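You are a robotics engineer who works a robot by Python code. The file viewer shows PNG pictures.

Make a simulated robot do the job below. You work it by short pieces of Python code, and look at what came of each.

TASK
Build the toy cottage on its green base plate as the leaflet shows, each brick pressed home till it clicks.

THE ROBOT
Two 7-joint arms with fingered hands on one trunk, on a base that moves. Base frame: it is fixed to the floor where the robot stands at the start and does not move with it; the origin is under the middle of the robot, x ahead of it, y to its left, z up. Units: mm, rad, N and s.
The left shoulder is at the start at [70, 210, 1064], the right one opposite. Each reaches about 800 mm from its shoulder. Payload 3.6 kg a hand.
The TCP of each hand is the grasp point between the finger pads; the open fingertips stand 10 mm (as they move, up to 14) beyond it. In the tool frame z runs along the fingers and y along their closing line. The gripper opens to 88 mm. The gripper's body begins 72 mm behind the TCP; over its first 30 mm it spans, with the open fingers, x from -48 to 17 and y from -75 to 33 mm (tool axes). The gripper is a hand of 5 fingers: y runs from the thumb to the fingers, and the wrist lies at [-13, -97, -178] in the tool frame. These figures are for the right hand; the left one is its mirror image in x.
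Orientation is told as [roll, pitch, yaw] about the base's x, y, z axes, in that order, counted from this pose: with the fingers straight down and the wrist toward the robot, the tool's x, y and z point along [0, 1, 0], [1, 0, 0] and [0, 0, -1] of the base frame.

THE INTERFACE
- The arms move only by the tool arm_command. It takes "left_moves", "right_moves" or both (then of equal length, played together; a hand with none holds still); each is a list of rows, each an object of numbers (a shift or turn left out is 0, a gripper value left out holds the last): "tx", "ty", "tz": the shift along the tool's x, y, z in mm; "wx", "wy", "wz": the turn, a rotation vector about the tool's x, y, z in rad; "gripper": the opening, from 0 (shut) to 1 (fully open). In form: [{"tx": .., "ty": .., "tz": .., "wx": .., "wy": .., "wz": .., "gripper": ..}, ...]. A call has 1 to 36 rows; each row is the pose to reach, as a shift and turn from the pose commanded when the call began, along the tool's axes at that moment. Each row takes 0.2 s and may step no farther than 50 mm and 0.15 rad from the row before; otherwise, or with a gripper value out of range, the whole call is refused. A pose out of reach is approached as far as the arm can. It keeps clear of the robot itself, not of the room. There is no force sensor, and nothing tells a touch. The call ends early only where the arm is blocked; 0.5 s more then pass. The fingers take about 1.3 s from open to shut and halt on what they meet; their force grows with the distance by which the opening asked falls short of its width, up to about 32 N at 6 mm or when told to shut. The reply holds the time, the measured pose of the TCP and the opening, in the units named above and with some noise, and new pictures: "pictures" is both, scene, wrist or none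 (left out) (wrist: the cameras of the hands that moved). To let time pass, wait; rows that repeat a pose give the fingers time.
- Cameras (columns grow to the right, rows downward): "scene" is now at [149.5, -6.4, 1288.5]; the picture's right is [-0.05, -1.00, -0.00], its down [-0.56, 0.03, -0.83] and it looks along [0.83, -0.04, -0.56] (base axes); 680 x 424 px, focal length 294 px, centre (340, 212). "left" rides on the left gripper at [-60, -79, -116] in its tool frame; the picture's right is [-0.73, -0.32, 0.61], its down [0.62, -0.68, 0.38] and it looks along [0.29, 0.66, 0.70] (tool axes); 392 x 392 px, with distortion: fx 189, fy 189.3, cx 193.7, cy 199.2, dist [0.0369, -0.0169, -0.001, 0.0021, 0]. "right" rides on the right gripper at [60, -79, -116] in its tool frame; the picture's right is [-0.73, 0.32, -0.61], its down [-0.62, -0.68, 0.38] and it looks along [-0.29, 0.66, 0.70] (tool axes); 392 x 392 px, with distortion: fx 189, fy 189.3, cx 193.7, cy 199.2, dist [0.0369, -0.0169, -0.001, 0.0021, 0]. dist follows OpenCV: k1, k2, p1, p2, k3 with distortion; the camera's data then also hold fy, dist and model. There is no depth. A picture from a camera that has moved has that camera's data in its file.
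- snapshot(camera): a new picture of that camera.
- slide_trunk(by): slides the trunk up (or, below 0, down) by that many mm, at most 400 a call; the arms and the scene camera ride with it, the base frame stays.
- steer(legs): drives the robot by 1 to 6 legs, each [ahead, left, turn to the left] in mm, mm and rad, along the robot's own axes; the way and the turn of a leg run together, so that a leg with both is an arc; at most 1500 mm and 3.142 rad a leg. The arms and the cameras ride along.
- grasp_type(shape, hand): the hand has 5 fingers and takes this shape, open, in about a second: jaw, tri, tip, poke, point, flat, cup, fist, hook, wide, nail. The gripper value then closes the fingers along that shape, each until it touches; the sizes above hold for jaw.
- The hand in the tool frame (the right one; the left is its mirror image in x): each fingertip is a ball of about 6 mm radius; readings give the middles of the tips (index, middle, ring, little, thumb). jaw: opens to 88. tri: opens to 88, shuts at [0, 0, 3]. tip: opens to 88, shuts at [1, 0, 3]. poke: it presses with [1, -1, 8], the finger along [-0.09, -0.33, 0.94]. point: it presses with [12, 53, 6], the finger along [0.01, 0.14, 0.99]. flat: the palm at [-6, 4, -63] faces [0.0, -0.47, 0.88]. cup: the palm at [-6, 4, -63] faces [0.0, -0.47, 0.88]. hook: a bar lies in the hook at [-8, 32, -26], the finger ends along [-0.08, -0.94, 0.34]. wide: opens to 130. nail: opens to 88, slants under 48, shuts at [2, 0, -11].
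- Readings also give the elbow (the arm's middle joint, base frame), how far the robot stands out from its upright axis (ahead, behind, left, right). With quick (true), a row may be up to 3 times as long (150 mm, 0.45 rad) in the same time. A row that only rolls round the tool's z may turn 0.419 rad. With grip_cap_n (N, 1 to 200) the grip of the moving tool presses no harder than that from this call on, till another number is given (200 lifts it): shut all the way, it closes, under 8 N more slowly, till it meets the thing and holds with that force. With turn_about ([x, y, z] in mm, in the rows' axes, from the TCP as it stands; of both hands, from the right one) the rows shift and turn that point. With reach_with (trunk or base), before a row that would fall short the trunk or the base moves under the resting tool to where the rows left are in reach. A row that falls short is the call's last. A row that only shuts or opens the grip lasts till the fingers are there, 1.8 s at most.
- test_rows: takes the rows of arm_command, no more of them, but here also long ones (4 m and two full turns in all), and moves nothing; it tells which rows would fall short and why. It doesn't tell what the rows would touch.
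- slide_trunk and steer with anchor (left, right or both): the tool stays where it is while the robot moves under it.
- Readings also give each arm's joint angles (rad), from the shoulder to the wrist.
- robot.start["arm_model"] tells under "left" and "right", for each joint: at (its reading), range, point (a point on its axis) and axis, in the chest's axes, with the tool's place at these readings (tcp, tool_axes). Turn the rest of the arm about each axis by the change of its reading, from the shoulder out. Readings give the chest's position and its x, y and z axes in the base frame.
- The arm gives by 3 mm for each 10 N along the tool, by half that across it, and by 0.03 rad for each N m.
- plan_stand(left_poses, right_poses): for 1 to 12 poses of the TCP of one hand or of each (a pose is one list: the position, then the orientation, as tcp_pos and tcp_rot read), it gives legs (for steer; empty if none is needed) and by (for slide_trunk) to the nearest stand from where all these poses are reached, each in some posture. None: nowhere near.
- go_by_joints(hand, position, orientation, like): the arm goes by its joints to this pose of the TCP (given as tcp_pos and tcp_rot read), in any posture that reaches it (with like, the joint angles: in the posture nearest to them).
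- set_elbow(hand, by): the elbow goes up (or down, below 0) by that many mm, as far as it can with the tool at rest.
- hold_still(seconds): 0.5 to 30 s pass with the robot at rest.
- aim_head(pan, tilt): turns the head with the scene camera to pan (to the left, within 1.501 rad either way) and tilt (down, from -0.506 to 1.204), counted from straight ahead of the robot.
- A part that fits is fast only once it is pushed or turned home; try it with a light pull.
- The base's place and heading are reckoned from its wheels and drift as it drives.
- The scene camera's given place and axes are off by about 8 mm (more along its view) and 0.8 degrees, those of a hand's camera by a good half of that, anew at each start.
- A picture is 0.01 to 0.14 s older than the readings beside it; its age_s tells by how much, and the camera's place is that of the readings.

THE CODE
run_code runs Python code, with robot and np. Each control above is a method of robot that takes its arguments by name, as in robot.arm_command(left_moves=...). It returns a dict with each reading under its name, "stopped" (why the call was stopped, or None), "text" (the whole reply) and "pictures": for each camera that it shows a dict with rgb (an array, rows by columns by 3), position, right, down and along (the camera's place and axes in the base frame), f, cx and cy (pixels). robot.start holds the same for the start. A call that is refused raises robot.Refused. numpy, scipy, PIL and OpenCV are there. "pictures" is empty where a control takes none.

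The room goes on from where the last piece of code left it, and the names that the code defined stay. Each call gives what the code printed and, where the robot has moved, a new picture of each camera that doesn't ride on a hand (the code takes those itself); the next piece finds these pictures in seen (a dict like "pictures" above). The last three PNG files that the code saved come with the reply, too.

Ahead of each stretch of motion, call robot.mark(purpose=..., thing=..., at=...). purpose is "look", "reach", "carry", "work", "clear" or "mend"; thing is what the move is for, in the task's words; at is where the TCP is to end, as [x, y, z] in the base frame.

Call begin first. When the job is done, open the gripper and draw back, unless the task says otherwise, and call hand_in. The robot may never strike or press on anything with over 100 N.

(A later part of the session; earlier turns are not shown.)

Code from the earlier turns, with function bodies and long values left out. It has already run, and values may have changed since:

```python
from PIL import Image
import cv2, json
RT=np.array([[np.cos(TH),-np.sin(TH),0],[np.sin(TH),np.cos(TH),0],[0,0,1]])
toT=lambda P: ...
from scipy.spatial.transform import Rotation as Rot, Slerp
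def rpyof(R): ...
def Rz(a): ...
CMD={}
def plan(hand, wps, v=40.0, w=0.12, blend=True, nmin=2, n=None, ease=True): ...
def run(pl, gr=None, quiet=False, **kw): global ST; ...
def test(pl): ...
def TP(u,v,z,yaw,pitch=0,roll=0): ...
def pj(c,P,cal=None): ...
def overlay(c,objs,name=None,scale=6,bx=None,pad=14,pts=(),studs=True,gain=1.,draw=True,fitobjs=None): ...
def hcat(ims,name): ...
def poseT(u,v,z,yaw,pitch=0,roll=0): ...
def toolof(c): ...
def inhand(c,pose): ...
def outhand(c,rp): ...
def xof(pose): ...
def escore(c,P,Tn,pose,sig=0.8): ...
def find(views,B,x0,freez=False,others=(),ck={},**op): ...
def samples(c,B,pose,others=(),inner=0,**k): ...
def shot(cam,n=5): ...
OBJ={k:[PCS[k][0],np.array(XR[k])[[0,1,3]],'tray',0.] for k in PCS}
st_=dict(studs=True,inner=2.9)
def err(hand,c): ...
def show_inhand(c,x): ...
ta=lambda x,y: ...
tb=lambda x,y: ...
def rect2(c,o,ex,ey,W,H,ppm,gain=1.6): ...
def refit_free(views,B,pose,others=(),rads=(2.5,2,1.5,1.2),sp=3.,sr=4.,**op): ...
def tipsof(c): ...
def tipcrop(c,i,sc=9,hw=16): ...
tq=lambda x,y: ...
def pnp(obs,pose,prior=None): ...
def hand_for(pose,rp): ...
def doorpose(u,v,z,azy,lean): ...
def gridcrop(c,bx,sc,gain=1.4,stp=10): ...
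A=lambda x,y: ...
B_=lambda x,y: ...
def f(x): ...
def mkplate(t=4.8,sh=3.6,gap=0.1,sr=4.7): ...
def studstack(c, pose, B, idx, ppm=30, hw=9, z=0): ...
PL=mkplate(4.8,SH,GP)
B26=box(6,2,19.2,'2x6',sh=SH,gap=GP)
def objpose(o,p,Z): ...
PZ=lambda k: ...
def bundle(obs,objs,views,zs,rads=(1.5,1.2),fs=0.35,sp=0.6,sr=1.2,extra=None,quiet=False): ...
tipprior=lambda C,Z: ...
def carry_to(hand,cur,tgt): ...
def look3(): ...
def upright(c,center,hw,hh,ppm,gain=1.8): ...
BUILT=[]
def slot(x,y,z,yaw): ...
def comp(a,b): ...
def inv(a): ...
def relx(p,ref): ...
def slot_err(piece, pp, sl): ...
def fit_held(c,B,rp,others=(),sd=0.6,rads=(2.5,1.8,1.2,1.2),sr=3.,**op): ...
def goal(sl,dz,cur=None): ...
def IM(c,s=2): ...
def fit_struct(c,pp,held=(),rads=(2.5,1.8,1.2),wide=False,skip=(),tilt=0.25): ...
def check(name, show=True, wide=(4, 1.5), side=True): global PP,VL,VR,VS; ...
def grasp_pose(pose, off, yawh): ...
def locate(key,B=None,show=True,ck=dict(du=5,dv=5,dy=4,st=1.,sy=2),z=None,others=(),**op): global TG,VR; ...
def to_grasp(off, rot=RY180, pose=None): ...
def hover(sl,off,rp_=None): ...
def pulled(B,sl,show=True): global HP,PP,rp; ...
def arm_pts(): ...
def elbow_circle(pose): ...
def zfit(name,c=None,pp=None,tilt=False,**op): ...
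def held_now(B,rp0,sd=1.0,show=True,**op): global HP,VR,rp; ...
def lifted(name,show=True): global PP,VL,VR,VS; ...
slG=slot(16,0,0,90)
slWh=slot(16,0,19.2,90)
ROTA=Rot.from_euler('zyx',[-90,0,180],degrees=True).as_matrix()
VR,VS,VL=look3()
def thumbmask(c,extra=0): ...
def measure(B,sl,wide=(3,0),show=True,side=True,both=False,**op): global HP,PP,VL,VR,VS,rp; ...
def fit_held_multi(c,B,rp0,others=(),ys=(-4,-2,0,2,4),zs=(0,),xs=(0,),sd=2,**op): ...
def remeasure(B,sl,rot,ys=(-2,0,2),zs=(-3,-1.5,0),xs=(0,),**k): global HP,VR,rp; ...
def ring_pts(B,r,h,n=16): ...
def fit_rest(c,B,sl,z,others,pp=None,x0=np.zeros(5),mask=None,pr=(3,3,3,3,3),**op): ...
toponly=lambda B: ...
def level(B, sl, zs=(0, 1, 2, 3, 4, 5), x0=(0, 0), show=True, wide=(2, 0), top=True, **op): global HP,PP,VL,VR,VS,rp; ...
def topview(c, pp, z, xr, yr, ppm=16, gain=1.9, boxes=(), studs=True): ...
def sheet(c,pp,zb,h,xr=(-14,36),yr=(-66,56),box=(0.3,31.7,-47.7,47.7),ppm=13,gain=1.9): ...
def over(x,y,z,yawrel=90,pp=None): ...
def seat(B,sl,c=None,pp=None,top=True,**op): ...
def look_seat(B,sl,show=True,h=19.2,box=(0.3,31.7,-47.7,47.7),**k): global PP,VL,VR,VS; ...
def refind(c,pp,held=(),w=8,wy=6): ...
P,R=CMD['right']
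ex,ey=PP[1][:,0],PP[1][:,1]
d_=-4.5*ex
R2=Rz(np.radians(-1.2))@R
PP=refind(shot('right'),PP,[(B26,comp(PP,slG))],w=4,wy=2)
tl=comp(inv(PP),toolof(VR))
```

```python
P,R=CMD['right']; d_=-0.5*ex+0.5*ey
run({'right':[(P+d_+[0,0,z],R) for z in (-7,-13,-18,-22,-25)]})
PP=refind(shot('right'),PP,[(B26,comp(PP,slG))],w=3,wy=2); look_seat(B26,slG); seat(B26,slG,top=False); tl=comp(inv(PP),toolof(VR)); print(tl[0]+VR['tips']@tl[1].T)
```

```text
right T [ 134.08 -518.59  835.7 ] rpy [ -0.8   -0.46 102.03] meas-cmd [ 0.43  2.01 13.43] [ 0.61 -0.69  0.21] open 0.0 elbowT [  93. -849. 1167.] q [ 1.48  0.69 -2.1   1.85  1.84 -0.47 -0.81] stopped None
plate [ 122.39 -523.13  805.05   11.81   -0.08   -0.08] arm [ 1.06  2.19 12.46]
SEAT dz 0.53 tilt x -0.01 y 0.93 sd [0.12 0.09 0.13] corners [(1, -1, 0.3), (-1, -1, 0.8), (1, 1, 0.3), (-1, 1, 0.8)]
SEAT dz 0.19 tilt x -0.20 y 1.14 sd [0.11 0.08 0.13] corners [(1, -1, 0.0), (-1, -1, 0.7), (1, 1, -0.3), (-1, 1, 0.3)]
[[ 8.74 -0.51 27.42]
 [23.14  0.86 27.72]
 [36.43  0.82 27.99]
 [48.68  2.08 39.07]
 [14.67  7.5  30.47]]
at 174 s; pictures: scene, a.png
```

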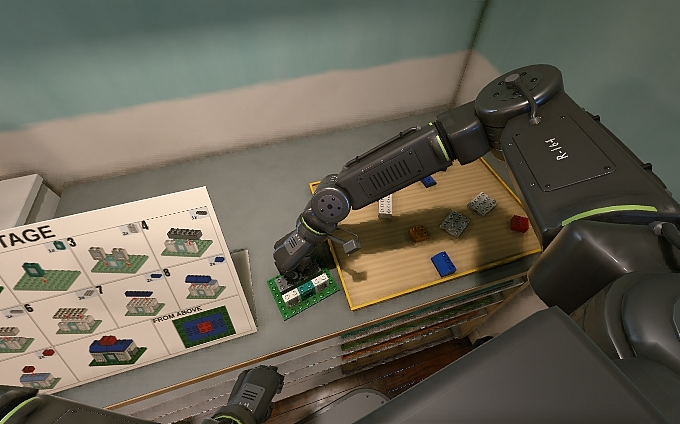

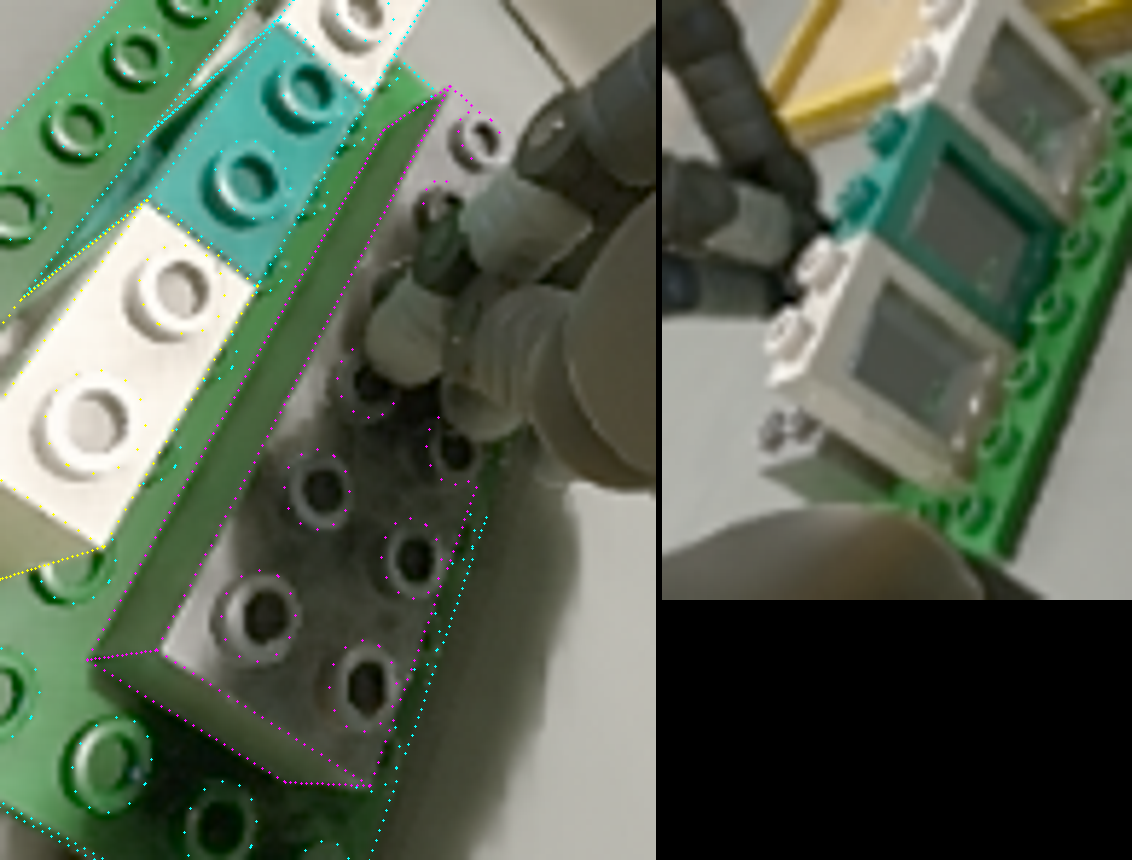

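```python
V_before=VR; PP_before=PP
P,R=CMD['right']
run({'right':[(P+[0,0,z],R) for z in (-2,-4)]})
look_seat(B26,slG); seat(B26,slG,top=False)
def prof(c,pp,z,axis,rng,span):
    # mean brightness profile across edges on the plane z
    t=np.arange(rng[0],rng[1],0.1); s_=np.arange(span[0],span[1],0.5); A,Bb=np.meshgrid(t,s_,indexing='ij'); X,Y=(A,Bb) if axis=='x' else (Bb,A)
    W=np.stack([X,Y,np.full_like(X,z)],-1)@pp[1].T+pp[0]; uv=pj(c,W).astype(np.float32); im=cv2.remap(np.asarray(c['rgb'],np.float32),uv[...,0],uv[...,1],cv2.INTER_CUBIC).mean(1)
    g=np.linalg.norm(np.gradient(im,axis=0),axis=1); g=np.convolve(g,np.ones(5)/5,'same'); i=g.argmax(); m=(abs(t-t[i])<1.0)&(g>0.5*g[i]); return round(float((t[m]*g[m]).sum()/g[m].sum()),2)
for c,pp in ((V_before,PP_before),(VR,PP)):
    print('grey top: front',prof(c,pp,19.2,'x',(-2,2.5),(-46,-34)),prof(c,pp,19.2,'x',(-2,2.5),(20,44)),'back',prof(c,pp,19.2,'x',(29.5,34),(-46,-20)),'near',prof(c,pp,19.2,'y',(-50,-45),(2,14)),'far',prof(c,pp,19.2,'y',(45,50.5),(2,12)))
    print('wall top: front',prof(c,pp,38.4,'x',(-34,-29.5),(-46,-18)),'back',prof(c,pp,38.4,'x',(-18.5,-14),(-46,-18)),prof(c,pp,38.4,'x',(-18.5,-14),(18,46)),'near',prof(c,pp,38.4,'y',(-50,-45),(-30,-18)),'far',prof(c,pp,38.4,'y',(45.5,50.5),(-30,-18)))
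    print('plate top: front',prof(c,pp,0,'x',(-50.5,-45.5),(-60,40)),'near',prof(c,pp,0,'y',(-66,-62),(-44,0)),'grey bottom: front',prof(c,pp,0,'x',(-2,2.5),(-46,40)),'near',prof(c,pp,0,'y',(-50,-45.5),(2,28)))
sheet(VR,PP,0,19.2)
```

```text
right T [ 133.87 -518.95  835.5 ] rpy [ -1.03  -0.52 102.03] meas-cmd [ 0.22  1.65 17.23] [ 0.72 -0.9   0.21] open 0.0 elbowT [  93. -847. 1164.] q [ 1.48  0.69 -2.1   1.85  1.84 -0.47 -0.81] stopped None
plate [ 121.39 -523.88  806.07   11.78    0.01   -0.04] arm [ 0.37  1.4  16.79]
SEAT dz 0.39 tilt x 0.13 y 0.36 sd [0.11 0.08 0.13] corners [(1, -1, 0.2), (-1, -1, 0.4), (1, 1, 0.4), (-1, 1, 0.6)]
SEAT dz 0.21 tilt x 0.04 y 0.46 sd [0.09 0.07 0.12] corners [(1, -1, 0.1), (-1, -1, 0.3), (1, 1, 0.1), (-1, 1, 0.4)]
grey top: front 0.71 0.69 back 31.72 near -47.74 far 46.89
wall top: front -31.88 back -16.35 -16.16 near -47.91 far 48.65
plate top: front -47.45 near -63.62 grey bottom: front 0.45 near -47.66
grey top: front 0.35 0.38 back 31.56 near -47.83 far 46.56
wall top: front -31.88 back -16.35 -16.14 near -47.89 far 48.55
plate top: front -47.5 near -63.65 grey bottom: front 0.31 near -47.76
at 174 s; pictures: scene, a.png, b.png
```

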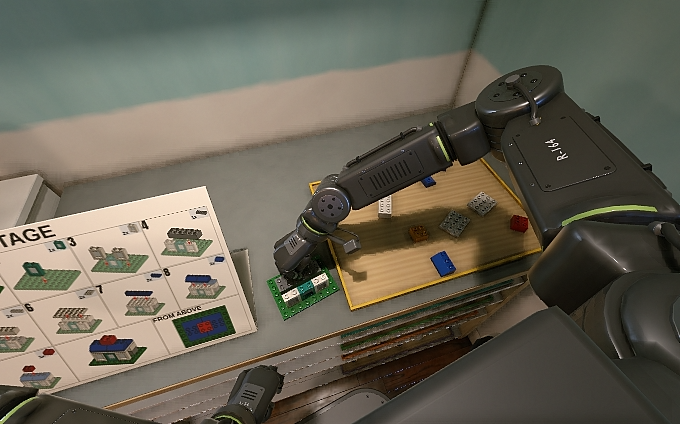

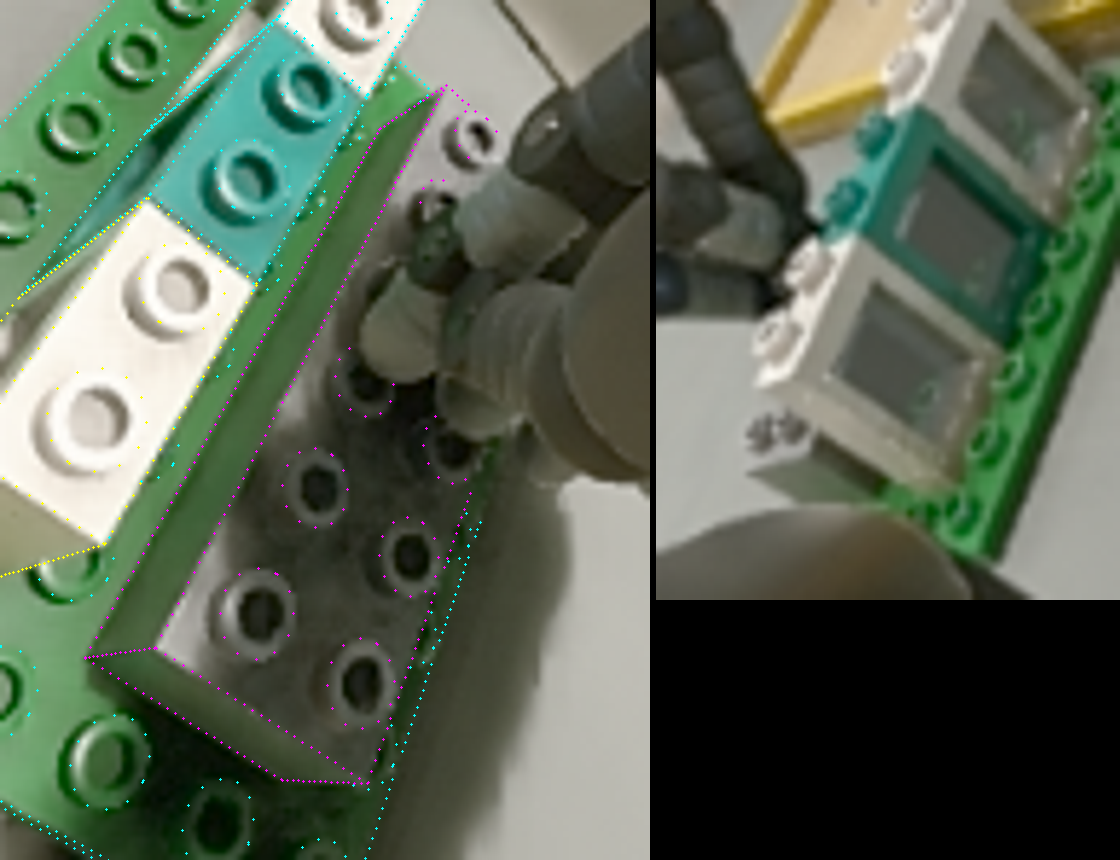

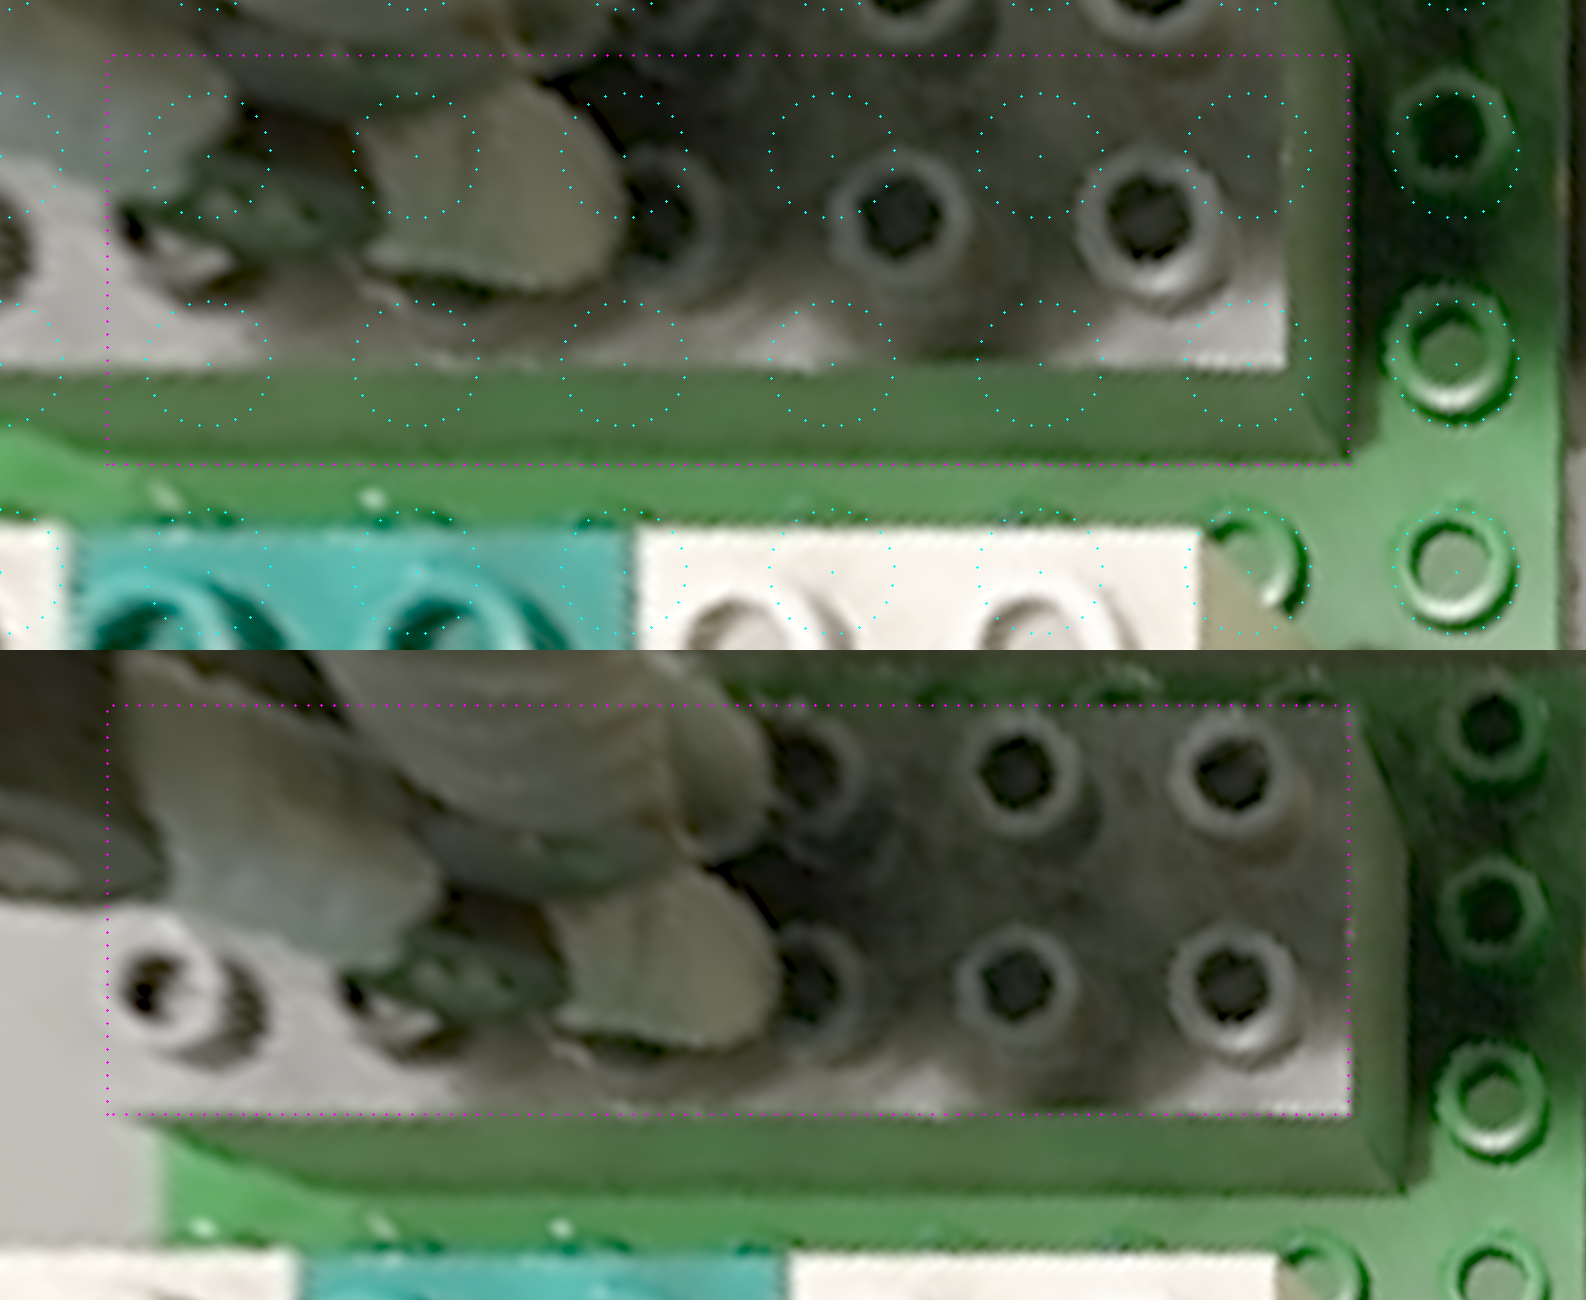

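```python
BUILT.append((B26,slG,'grey'))
P,R=CMD['right']
robot.mark(purpose='clear',thing='grey 2x6 brick',at=[float(a) for a in P+[0,0,50]])
run({'right':[(P+[0,0,z],R) for z in (14,32,50)]},{'right':[None,None,0.1]})
VR,VS,VL=look3(); VR['mask']=VR['m2']=VR['mask']|VR['m2']; PP=refind(VR,PP,w=3,wy=2); print(xof(PP))
for B,sl,n_ in BUILT: print(n_,end=' '); seat(B,sl,top=False); zfit(n_)
c,pp=VR,PP
print('grey top: front',prof(c,pp,19.2,'x',(-2,2.5),(-46,-34)),prof(c,pp,19.2,'x',(-2,2.5),(20,44)),'back',prof(c,pp,19.2,'x',(29.5,34),(-46,-20)),'near',prof(c,pp,19.2,'y',(-50,-45),(2,14)))
a=topview(VR,PP,42,(-36,-12),(-52,52),ppm=15,gain=1.0); b=topview(VR,PP,38.4,(-36,-12),(-52,52),ppm=15,gain=1.0,studs=False,boxes=[(-31.7,-16.3,y-15.7,y+15.7) for y in (-32,0,32)])
im=Image.new('RGB',(a.width,2*a.height)); im.paste(a,(0,0)); im.paste(b,(0,a.height)); im.save('a.png')
gg=grasp_pose(PZ('white')[1],[-2,0,10],156.1); elbow_circle(gg)
pl=plan('right',[TP(170,-600,885,112),(gg[0]+[0,0,32],gg[1])],v=40,w=0.125); r_=test({'right':pl+[gg]})
```

```text
right T [ 134.17 -519.93  866.6 ] rpy [ -0.11  -0.06 102.03] meas-cmd [ 0.52  0.67 -1.67] [ 0.08 -0.1   0.21] open 7.3 elbowT [  91. -858. 1190.] q [ 1.57  0.72 -2.1   1.93  1.84 -0.52 -0.74] stopped None
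[ 122.91 -522.31  806.31   11.79   -0.      0.05]
door SEAT dz 0.14 tilt x 0.04 y -0.21 sd [0.34 0.3  0.1 ] corners [(-1, 1, 0.1), (1, 1, 0.2), (-1, -1, 0.1), (1, -1, 0.2)]
door dz, tilt x, tilt y [ 0.02 -0.   -0.01] sd [0.11 0.02 0.02]
win1 SEAT dz -0.88 tilt x -0.27 y 0.17 sd [0.28 0.13 0.08] corners [(-1, 1, -0.9), (1, 1, -1.0), (-1, -1, -0.8), (1, -1, -0.8)]
win1 dz, tilt x, tilt y [-0.29 -0.    0.  ] sd [0.12 0.02 0.02]
win2 SEAT dz -0.00 tilt x 0.08 y 0.15 sd [0.3  0.32 0.1 ] corners [(-1, 1, 0.0), (1, 1, -0.0), (-1, -1, -0.0), (1, -1, -0.0)]
win2 dz, tilt x, tilt y [-0.04  0.    0.01] sd [0.09 0.02 0.02]
grey SEAT dz -0.16 tilt x -0.15 y 0.35 sd [0.09 0.08 0.11] corners [(1, -1, -0.1), (-1, -1, 0.1), (1, 1, -0.4), (-1, 1, -0.2)]
grey dz, tilt x, tilt y [ 0.06 -0.    0.01] sd [0.05 0.02 0.02]
grey top: front 0.15 0.16 back 31.61 near -47.89
wrist [ 366. -807.  994.] d 590 r 55 min v -812
right hand would fall short: row 9, 10, 11 (row 9: joint 3, 6 at its end (1 is at the shoulder); short by 13.0 mm and 0.035 rad; no clear posture reaches the last pose from here; it does with the base 100.0 mm ahead and 0.0 to the left; it does with the tool turned by [0.087, -0.244, 0.0] rad about the base axes; with reach_with the robot looks for a place from which the rows are in reach)
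right fingertips at the last pose, as now bent (base frame): [[1097.0, -527.0, 815.0], [1091.0, -514.0, 815.0], [1077.0, -504.0, 815.0], [1071.0, -493.0, 825.0], [1091.0, -523.0, 819.0]]
at 176 s; pictures: scene, a.png
```

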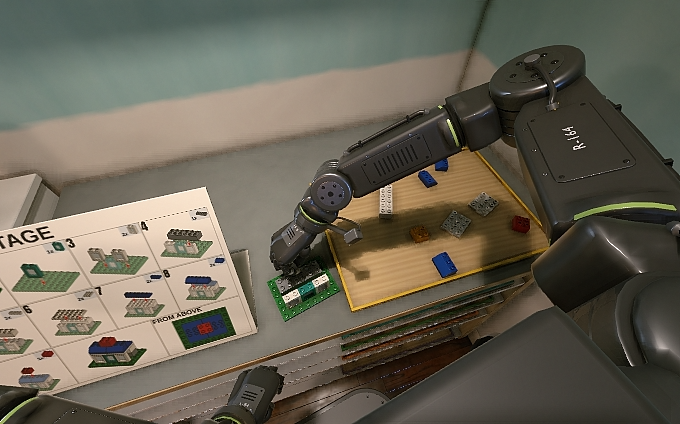

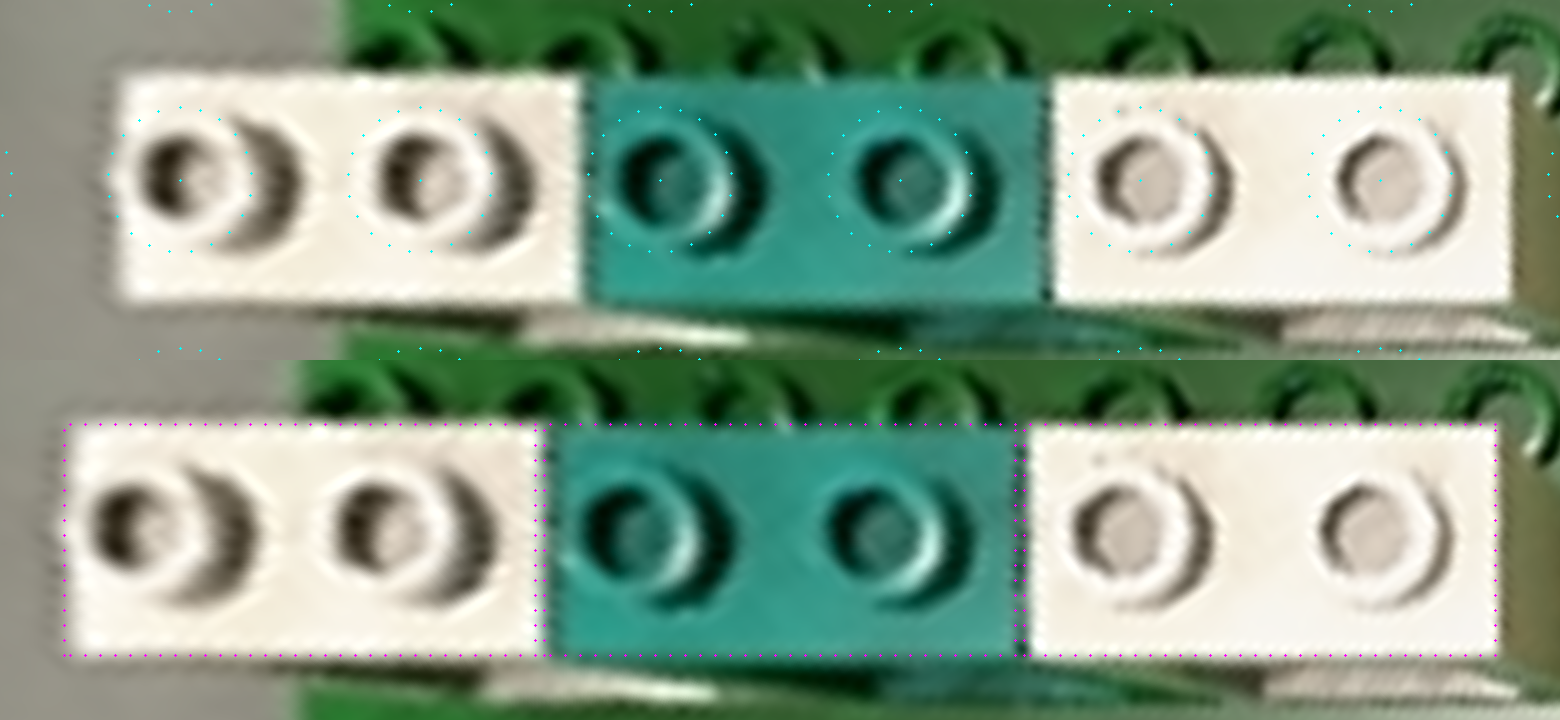

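```python
gg=grasp_pose(PZ('white')[1],[-2,0,10],-23.9)
pl=plan('right',[TP(170,-590,885,70),(gg[0]+[0,0,34],gg[1])],v=40,w=0.14); print(len(pl)); r_=test({'right':pl+[gg]})
if 'every row is in reach' in r_['text']:
    robot.mark(purpose='reach',thing='white 2x6 brick',at=[float(a) for a in gg[0]])
    n=len(pl); run({'right':pl},{'right':[float(np.clip((i-2)/9*0.86,0.1,0.86)) for i in range(n)]})
    x=locate('white',ck=dict(du=5,dv=5,dy=3,st=1.,sy=1.5)); print(np.array(VR['tips']))
```

```text
17
every row is in reach
right fingertips at the last pose, as now bent (base frame): [[1095.0, -513.0, 815.0], [1101.0, -525.0, 815.0], [1114.0, -535.0, 815.0], [1121.0, -547.0, 825.0], [1101.0, -517.0, 819.0]]
right T [ 275.41 -774.09  849.4 ] rpy [ -0.    -0.23 -23.96] meas-cmd [ 1.79  2.   -0.66] [-0.09 -0.21 -0.06] open 106.3 elbowT [   6. -950. 1152.] q [ 1.3   1.12 -1.81  1.89  0.57 -1.14  1.7 ] stopped None
edges n/median/inl [(476, 0.16, 0.88)]
white found [ 273.04 -776.26  805.18  -23.88] sd [0.04 0.07 0.11 0.05] arm [ 1.96  2.57 -0.76]
in tool [-4.05 -1.34 44.04] rot [ -89.81   -0.09 -179.71]
[[  5.1  60.1  -3.4]
 [ -9.1  62.1  -3.9]
 [-24.1  62.3  -7. ]
 [-35.8  56.7 -22.7]
 [ -0.1 -61.9  -6.2]]
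at 180 s; pictures: scene, a.png
```

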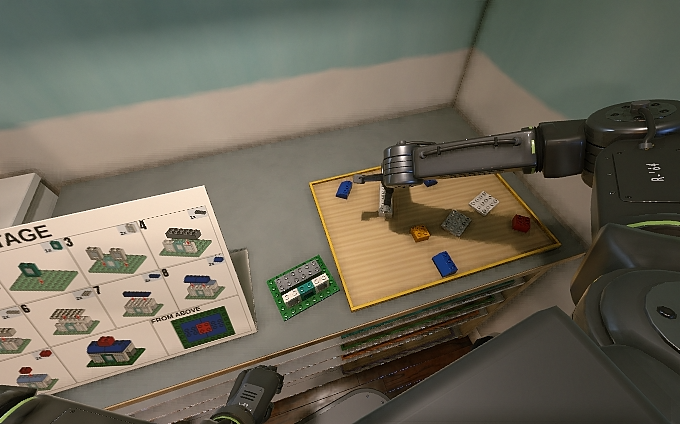

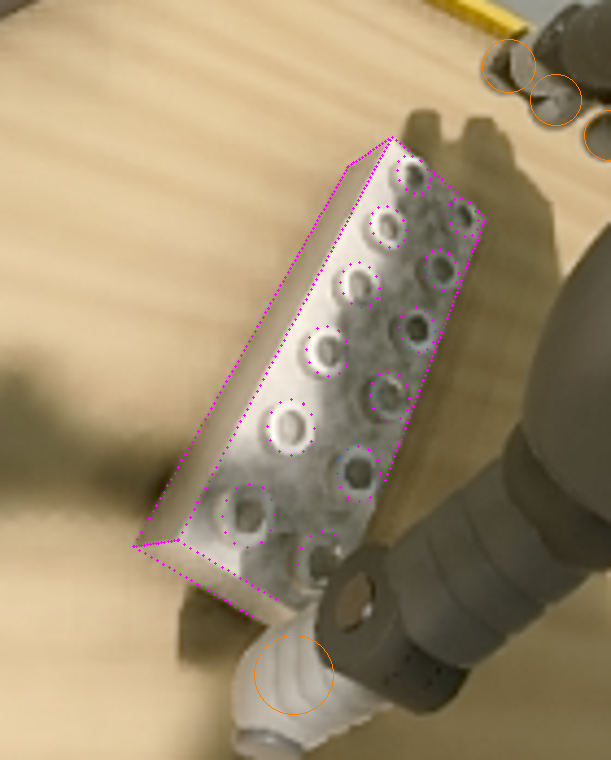

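```python
OBJ['white'][1][:]=x[[0,1,3]]
g=to_grasp([-2,0,12.0],rot=ROTA)
ps=plan('right',[g],n=4)+[g]*4
run({'right':ps},{'right':[0.85,0.84,0.82,0.80,0.77,0.745,0.72,0.705]},grip_cap_n=14)
VR=shot('right'); VR['m2']=thumbmask(VR,1)|VR['mask']
x=find([VR],B26,x,freez=True,ck=dict(du=4,dv=4,dy=2,st=1,sy=1),**dict(st_,mask=VR['m2'])); print(x)
rp=inhand(VR,poseT(*x)); HP=fit_held(VR,B26,rp,sd=2); rp=inhand(VR,HP); print(rp[0],Rot.from_matrix(rp[1]@ROTA.T).as_rotvec(degrees=True),xof(HP),np.array(VR['tips']))
c=dict(VR); c['mask']=VR['m2']; overlay(c,[(B26,HP)],'a.png',800,gain=1.4,pad=30,pts=tipsof(VR));
```

```text
right T [ 271.31 -777.77  817.  ] rpy [ -0.11   0.06 -23.56] meas-cmd [-0.43 -0.2  -1.03] [-0.28 -0.13  0.15] open 97.8 elbowT [  10. -940. 1140.] q [ 1.23  1.09 -1.82  1.83  0.51 -1.08  1.74] stopped None
edges n/median/inl [(281, 0.17, 0.89)]
[ 271.84 -776.78  805.56  -23.89]
edges n/median/inl [(280, 0.16, 0.91)]
in-hand change [ 0.03 -0.05 -0.06] [ 0.14 -0.09  0.02]
[ 1.52  0.85 11.14] [ 0.14 -0.05  0.41] [ 271.78 -776.74  805.62  -23.92    0.13   -0.09] [[  4.8  53.9  -0.5]
 [ -8.6  52.3   1. ]
 [-22.5  48.2   1.2]
 [-35.8  48.4 -15.7]
 [  0.3 -50.3   0.9]]
at 182 s; pictures: scene, a.png
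```

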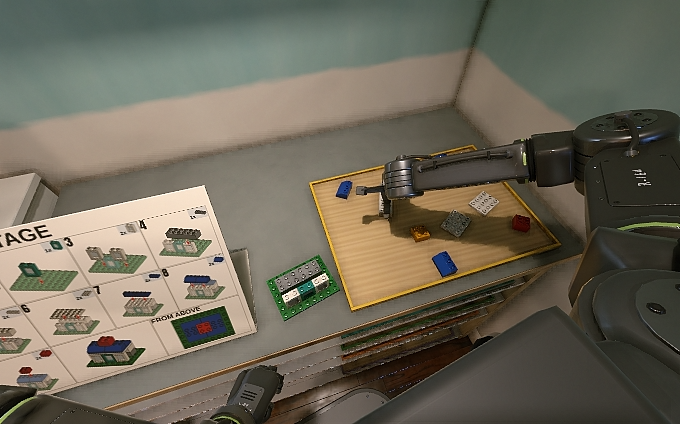

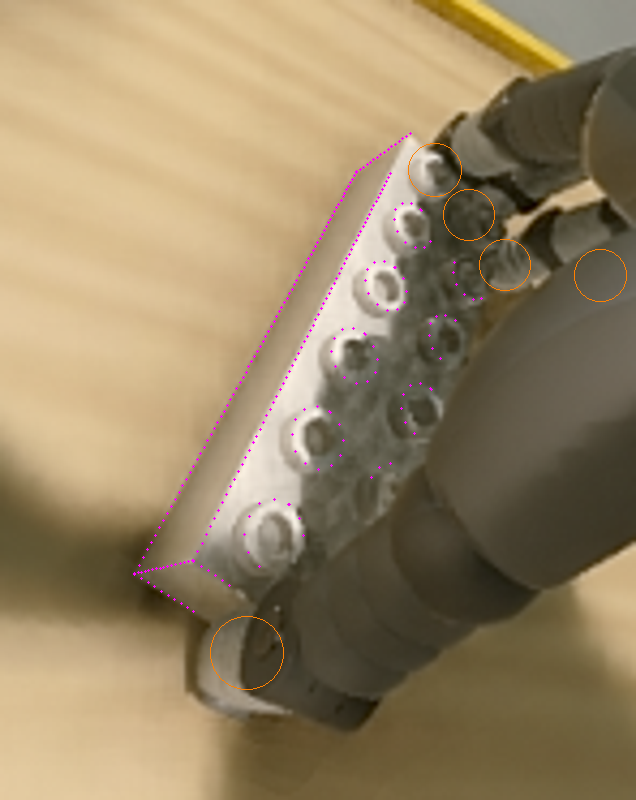

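```python
P,R=CMD['right']; gh=hover(slWh,[1.5,0,13]); g0=hover(slWh,[10,-12,38]); print(toT(gh[0]),np.degrees(rpyof(RT.T@gh[1])))
pl=plan('right',[(P+[0,0,30],R),TP(220,-670,870,28),g0,gh],v=28,w=0.135); print(len(pl))
for p_,R_ in pl[-6:]: e,w=slot_err((p_+R_@rp[0],R_@rp[1]),PP,slWh); print(e.round(1),w.round(1))
r_=test({'right':pl})
def hovering(B,sl,rot,ys=(-2,0,2),zs=(0,2,4),xs=(0,),top=True,side=True,w=3):
    global VR,VS,VL,HP,rp,PP
    VR,VS,VL=look3(); VR['mask']=VR['m2']=VR['mask']|VR['m2']; op=dict(use=toponly(B)) if top else {}
    PP=refind(VR,PP,[(B,outhand(VR,rp))],w=w,wy=2); bs=[(b,comp(PP,s_)) for b,s_,_ in BUILT]
    HP=fit_held_multi(VR,B,(rp[0],rp[1] if rot is None else rot),bs,ys=ys,zs=zs,xs=xs,**op); rp=inhand(VR,HP); PP=fit_struct(VR,PP,[(B,HP)])
    e,w_=slot_err(HP,PP,sl); print('plate',xof(PP),'| arm',err('right',VR),np.array(VR['tips'])[[0,1,4]].round(1).tolist()); print('PIECE-SLOT shift',e,'turn',w_)
    objs=[(B,HP),(PL,PP)]+[(b,comp(PP,s_)) for b,s_,_ in BUILT]
    hcat([overlay(VR,objs,None,860,gain=1.4,pad=16,fitobjs=objs[:1])]+([overlay(VL,objs,None,640,gain=1.4,pad=14,fitobjs=objs[:1],draw=False)] if side else []),'a.png')
    return e,w_
if 'every row is in reach' in r_['text']:
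    robot.mark(purpose='carry',thing='white 2x6 brick',at=[float(a) for a in hover(slWh,[0,0,0])[0]])
    run({'right':pl}); hovering(B26,slWh,ROTA)
```

```text
[ 141.72 -519.31  849.65] [  0.05  -0.19 102.2 ]
20
[ 23.2 -63.1  36.5] [ -0.1   0.  -25.3]
[ 19.3 -47.9  36.9] [ -0.    0.  -17.8]
[ 15.4 -32.8  37.4] [ -0.    0.  -10.3]
[ 11.  -18.2  35.1] [-0.   0.  -2.8]
[ 5.1 -5.  23.5] [-0.  0. -0.]
[ 1.5  0.  13. ] [-0.  0. -0.]
every row is in reach
right fingertips at the last pose, as now bent (base frame): [[774.0, -399.0, 849.0], [783.0, -387.0, 847.0], [794.0, -378.0, 847.0], [802.0, -368.0, 864.0], [864.0, -452.0, 848.0]]
right T [ 141.85 -518.3   847.3 ] rpy [  0.11  -0.11 101.98] meas-cmd [ 0.13  1.01 -2.35] [-0.08  0.05 -0.23] open 84.9 elbowT [  90. -854. 1167.] q [ 1.46  0.72 -2.02  1.85  1.82 -0.55 -0.78] stopped None
4.8769 [ 2.24  1.11 11.94] [ 0.35 -0.44  1.17]
4.8729 [ 2.12  1.32 12.12] [ 0.18 -0.51  1.12]
4.8727 [ 2.2   1.18 12.01] [ 0.29 -0.45  1.15]
4.8720 [ 2.16  1.24 12.05] [ 0.24 -0.5   1.14]
plate [ 121.91 -523.5   806.08   11.77    0.03    0.12] | arm [ 0.32  0.8  -1.93] [[4.6, 55.2, -1.0], [-8.5, 54.0, 1.1], [1.2, -50.1, 1.3]]
PIECE-SLOT shift [ 2.59  1.73 10.92] turn [-0.33 -0.39 -0.98]
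at 187 s; pictures: scene, a.png
```

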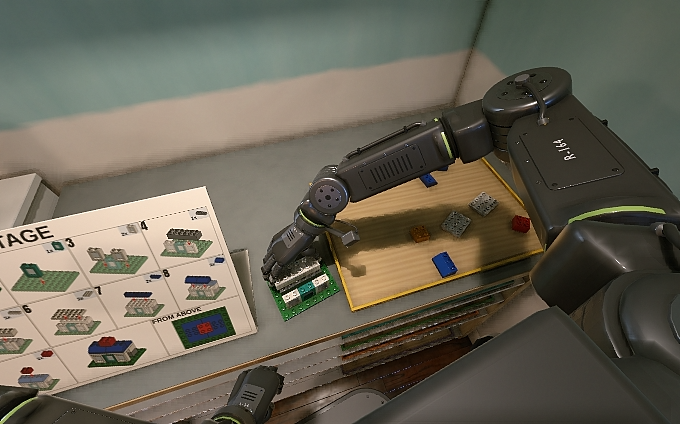

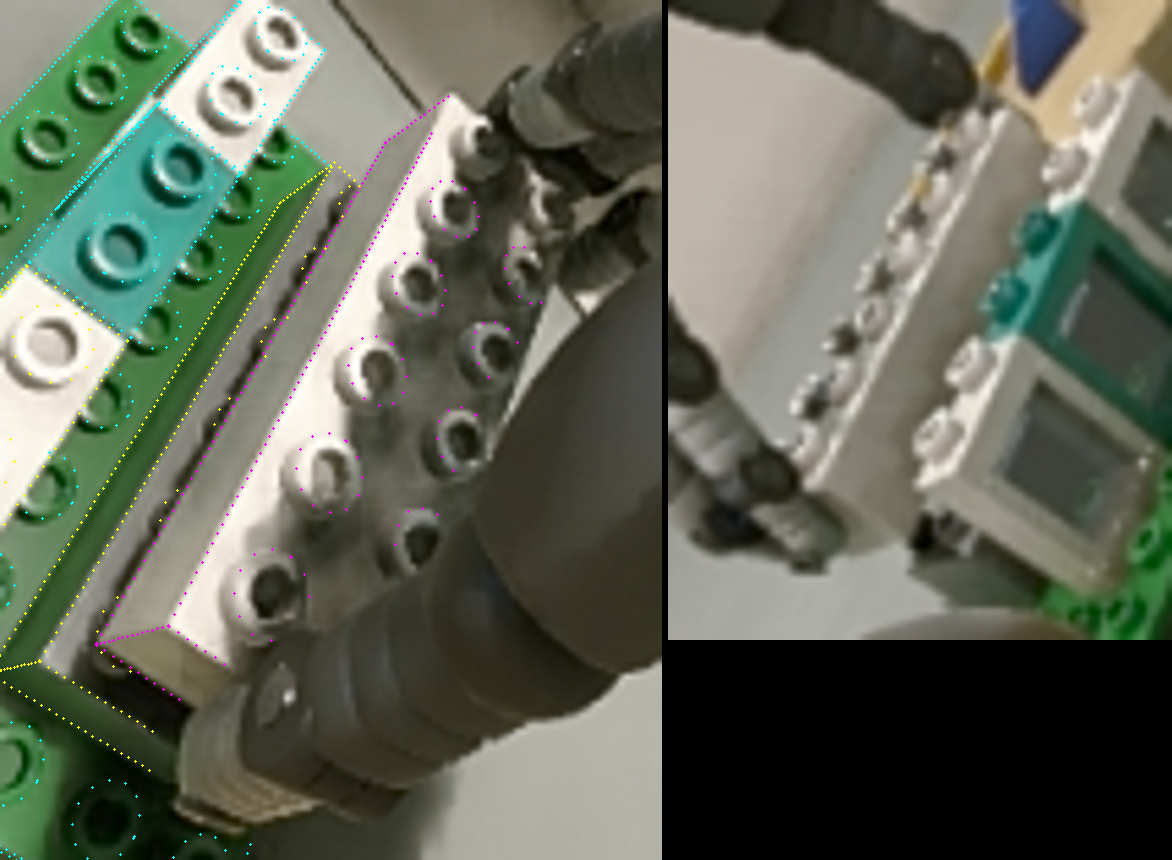

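```python
g=goal(slWh,5.3)
run({'right':plan('right',[g],n=2)}); hovering(B26,slWh,ROTA,ys=(-2,0,2),zs=(0,1.5))
```

```text
right T [ 141.57 -522.05  842.2 ] rpy [  0.63  -0.4  102.83] meas-cmd [ 1.9  -0.51 -1.8 ] [-0.17  0.17 -0.35] open 94.9 elbowT [  88. -857. 1155.] q [ 1.44  0.72 -2.01  1.84  1.85 -0.57 -0.84] stopped None
4.0671 [ 1.08 -0.48 11.58] [ 1.71 -1.8   0.68]
4.0642 [ 1.06 -0.37 11.7 ] [ 1.63 -1.75  0.65]
3.2317 [-0.41  3.64 15.9 ] [ 0.43 -1.33  0.29]
3.1622 [ 0.32  2.51 14.25] [-3.52 -1.17 -1.23]
plate [ 122.16 -522.76  806.64   11.75    0.08    0.02] | arm [ 1.49  0.02 -1.47] [[5.3, 53.4, 0.3], [-9.0, 53.9, 2.0], [0.6, -51.0, 0.4]]
PIECE-SLOT shift [ 1.3  -2.46  5.47] turn [-1.26 -1.21  0.43]
at 188 s; pictures: scene, a.png
```

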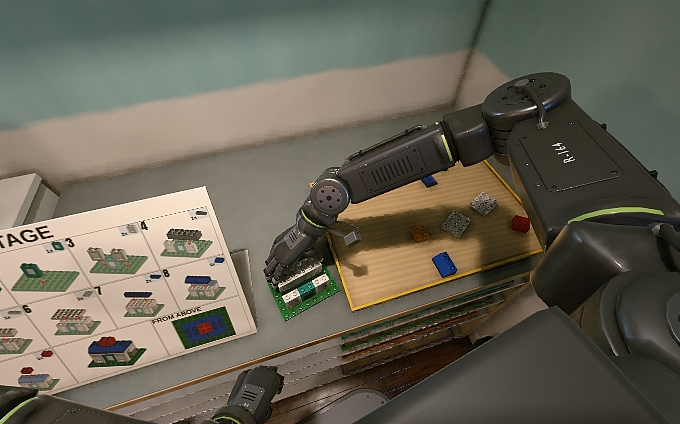

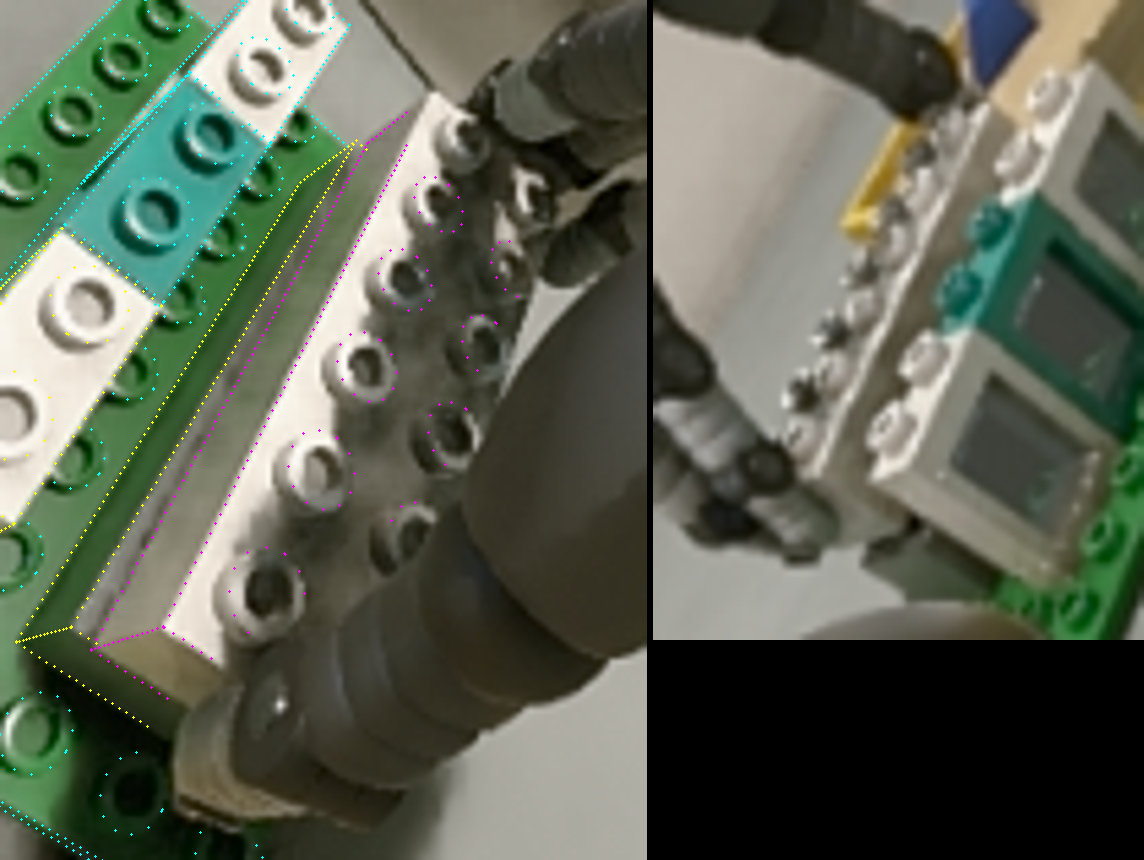

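```python
g=goal(slWh,5.2)
run({'right':[g]}); hovering(B26,slWh,None,ys=(-2,0,2),zs=(0,1.5))
```

```text
right T [ 139.53 -518.84  842.5 ] rpy [  1.78  -1.49 102.89] meas-cmd [ 1.31  0.77 -1.23] [-0.35  0.09  0.17] open 94.0 elbowT [  87. -859. 1154.] q [ 1.42  0.73 -1.98  1.83  1.89 -0.58 -0.88] stopped None
4.8006 [ 1.42 -1.49 11.77] [ 0.7   0.5  -0.36]
4.7844 [ 1.5  -1.68 11.57] [ 0.81  0.49 -0.32]
4.7834 [ 1.49 -1.62 11.63] [ 0.76  0.54 -0.35]
3.8040 [ 0.32  0.74 14.03] [1.34 0.04 0.04]
plate [ 122.2  -522.52  804.99   11.84    0.14   -0.01] | arm [ 1.22  0.87 -1.61] [[5.0, 53.1, -0.2], [-9.0, 51.6, 1.6], [-0.4, -51.4, 0.6]]
PIECE-SLOT shift [-0.26 -0.93  5.83] turn [-0.81  0.34  0.82]
at 189 s; pictures: scene, a.png
```

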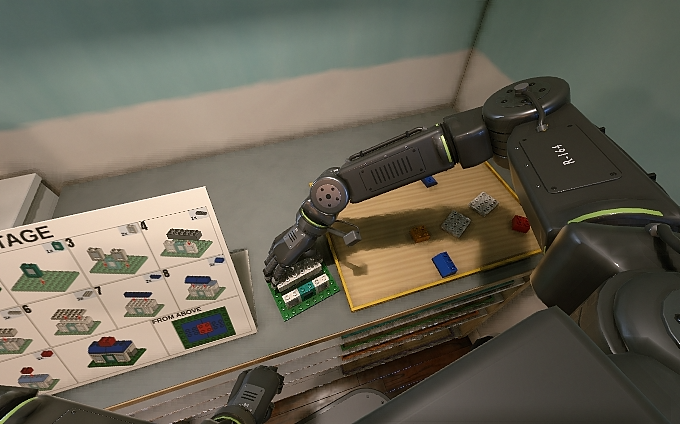

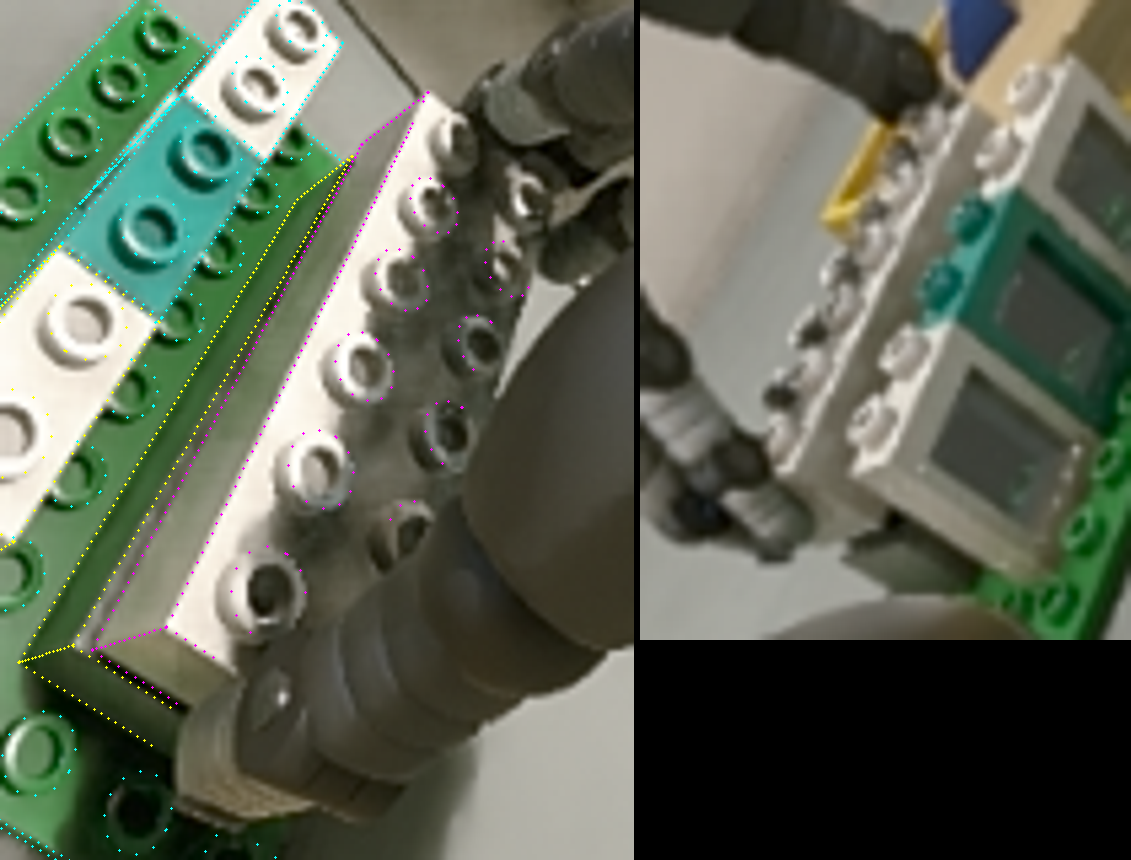

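```python
P,R=CMD['right']; ex,ey=PP[1][:,0],PP[1][:,1]; R2=Rz(np.radians(-0.7))@R; d_=0.2*ey
robot.mark(purpose='work',thing='white 2x6 brick',at=[float(a) for a in P+[0,0,-6]])
run({'right':[(P+d_+[0,0,-1],R2),(P+d_+[0,0,-3.5],R2),(P+d_+[0,0,-6],R2)]}); level(B26,slWh,zs=(1,2,3,4,5)); seat(B26,slWh);
```

```text
right T [ 139.68 -519.26  839.7 ] rpy [  1.38  -1.72 102.2 ] meas-cmd [1.5  0.16 1.97] [-0.04 -0.25  0.17] open 94.0 elbowT [  87. -855. 1154.] q [ 1.41  0.73 -1.99  1.83  1.88 -0.56 -0.86] stopped None
z 1 xy [0.88 1.44] yaw -0.14 score 4.009
z 2 xy [0.5  0.87] yaw -0.19 score 4.283
z 3 xy [0.1  0.16] yaw -0.17 score 4.410
z 4 xy [-0.29 -0.55] yaw -0.19 score 4.473
z 5 xy [-0.65 -1.28] yaw -0.23 score 4.390
plate [ 122.43 -522.19  806.54   12.18   -0.05    0.03] arm [1.2  0.45 2.63] in hand [ 1.04 -0.82 11.28] [[5.0, 53.1, -0.2], [-9.0, 51.6, 1.6], [-0.4, -51.4, 0.6]]
SEAT dz 3.39 tilt x 0.26 y -0.14 sd [0.07 0.09 0.09] corners [(1, -1, 3.2), (-1, -1, 3.1), (1, 1, 3.7), (-1, 1, 3.6)]
at 190 s; pictures: scene, a.png
```

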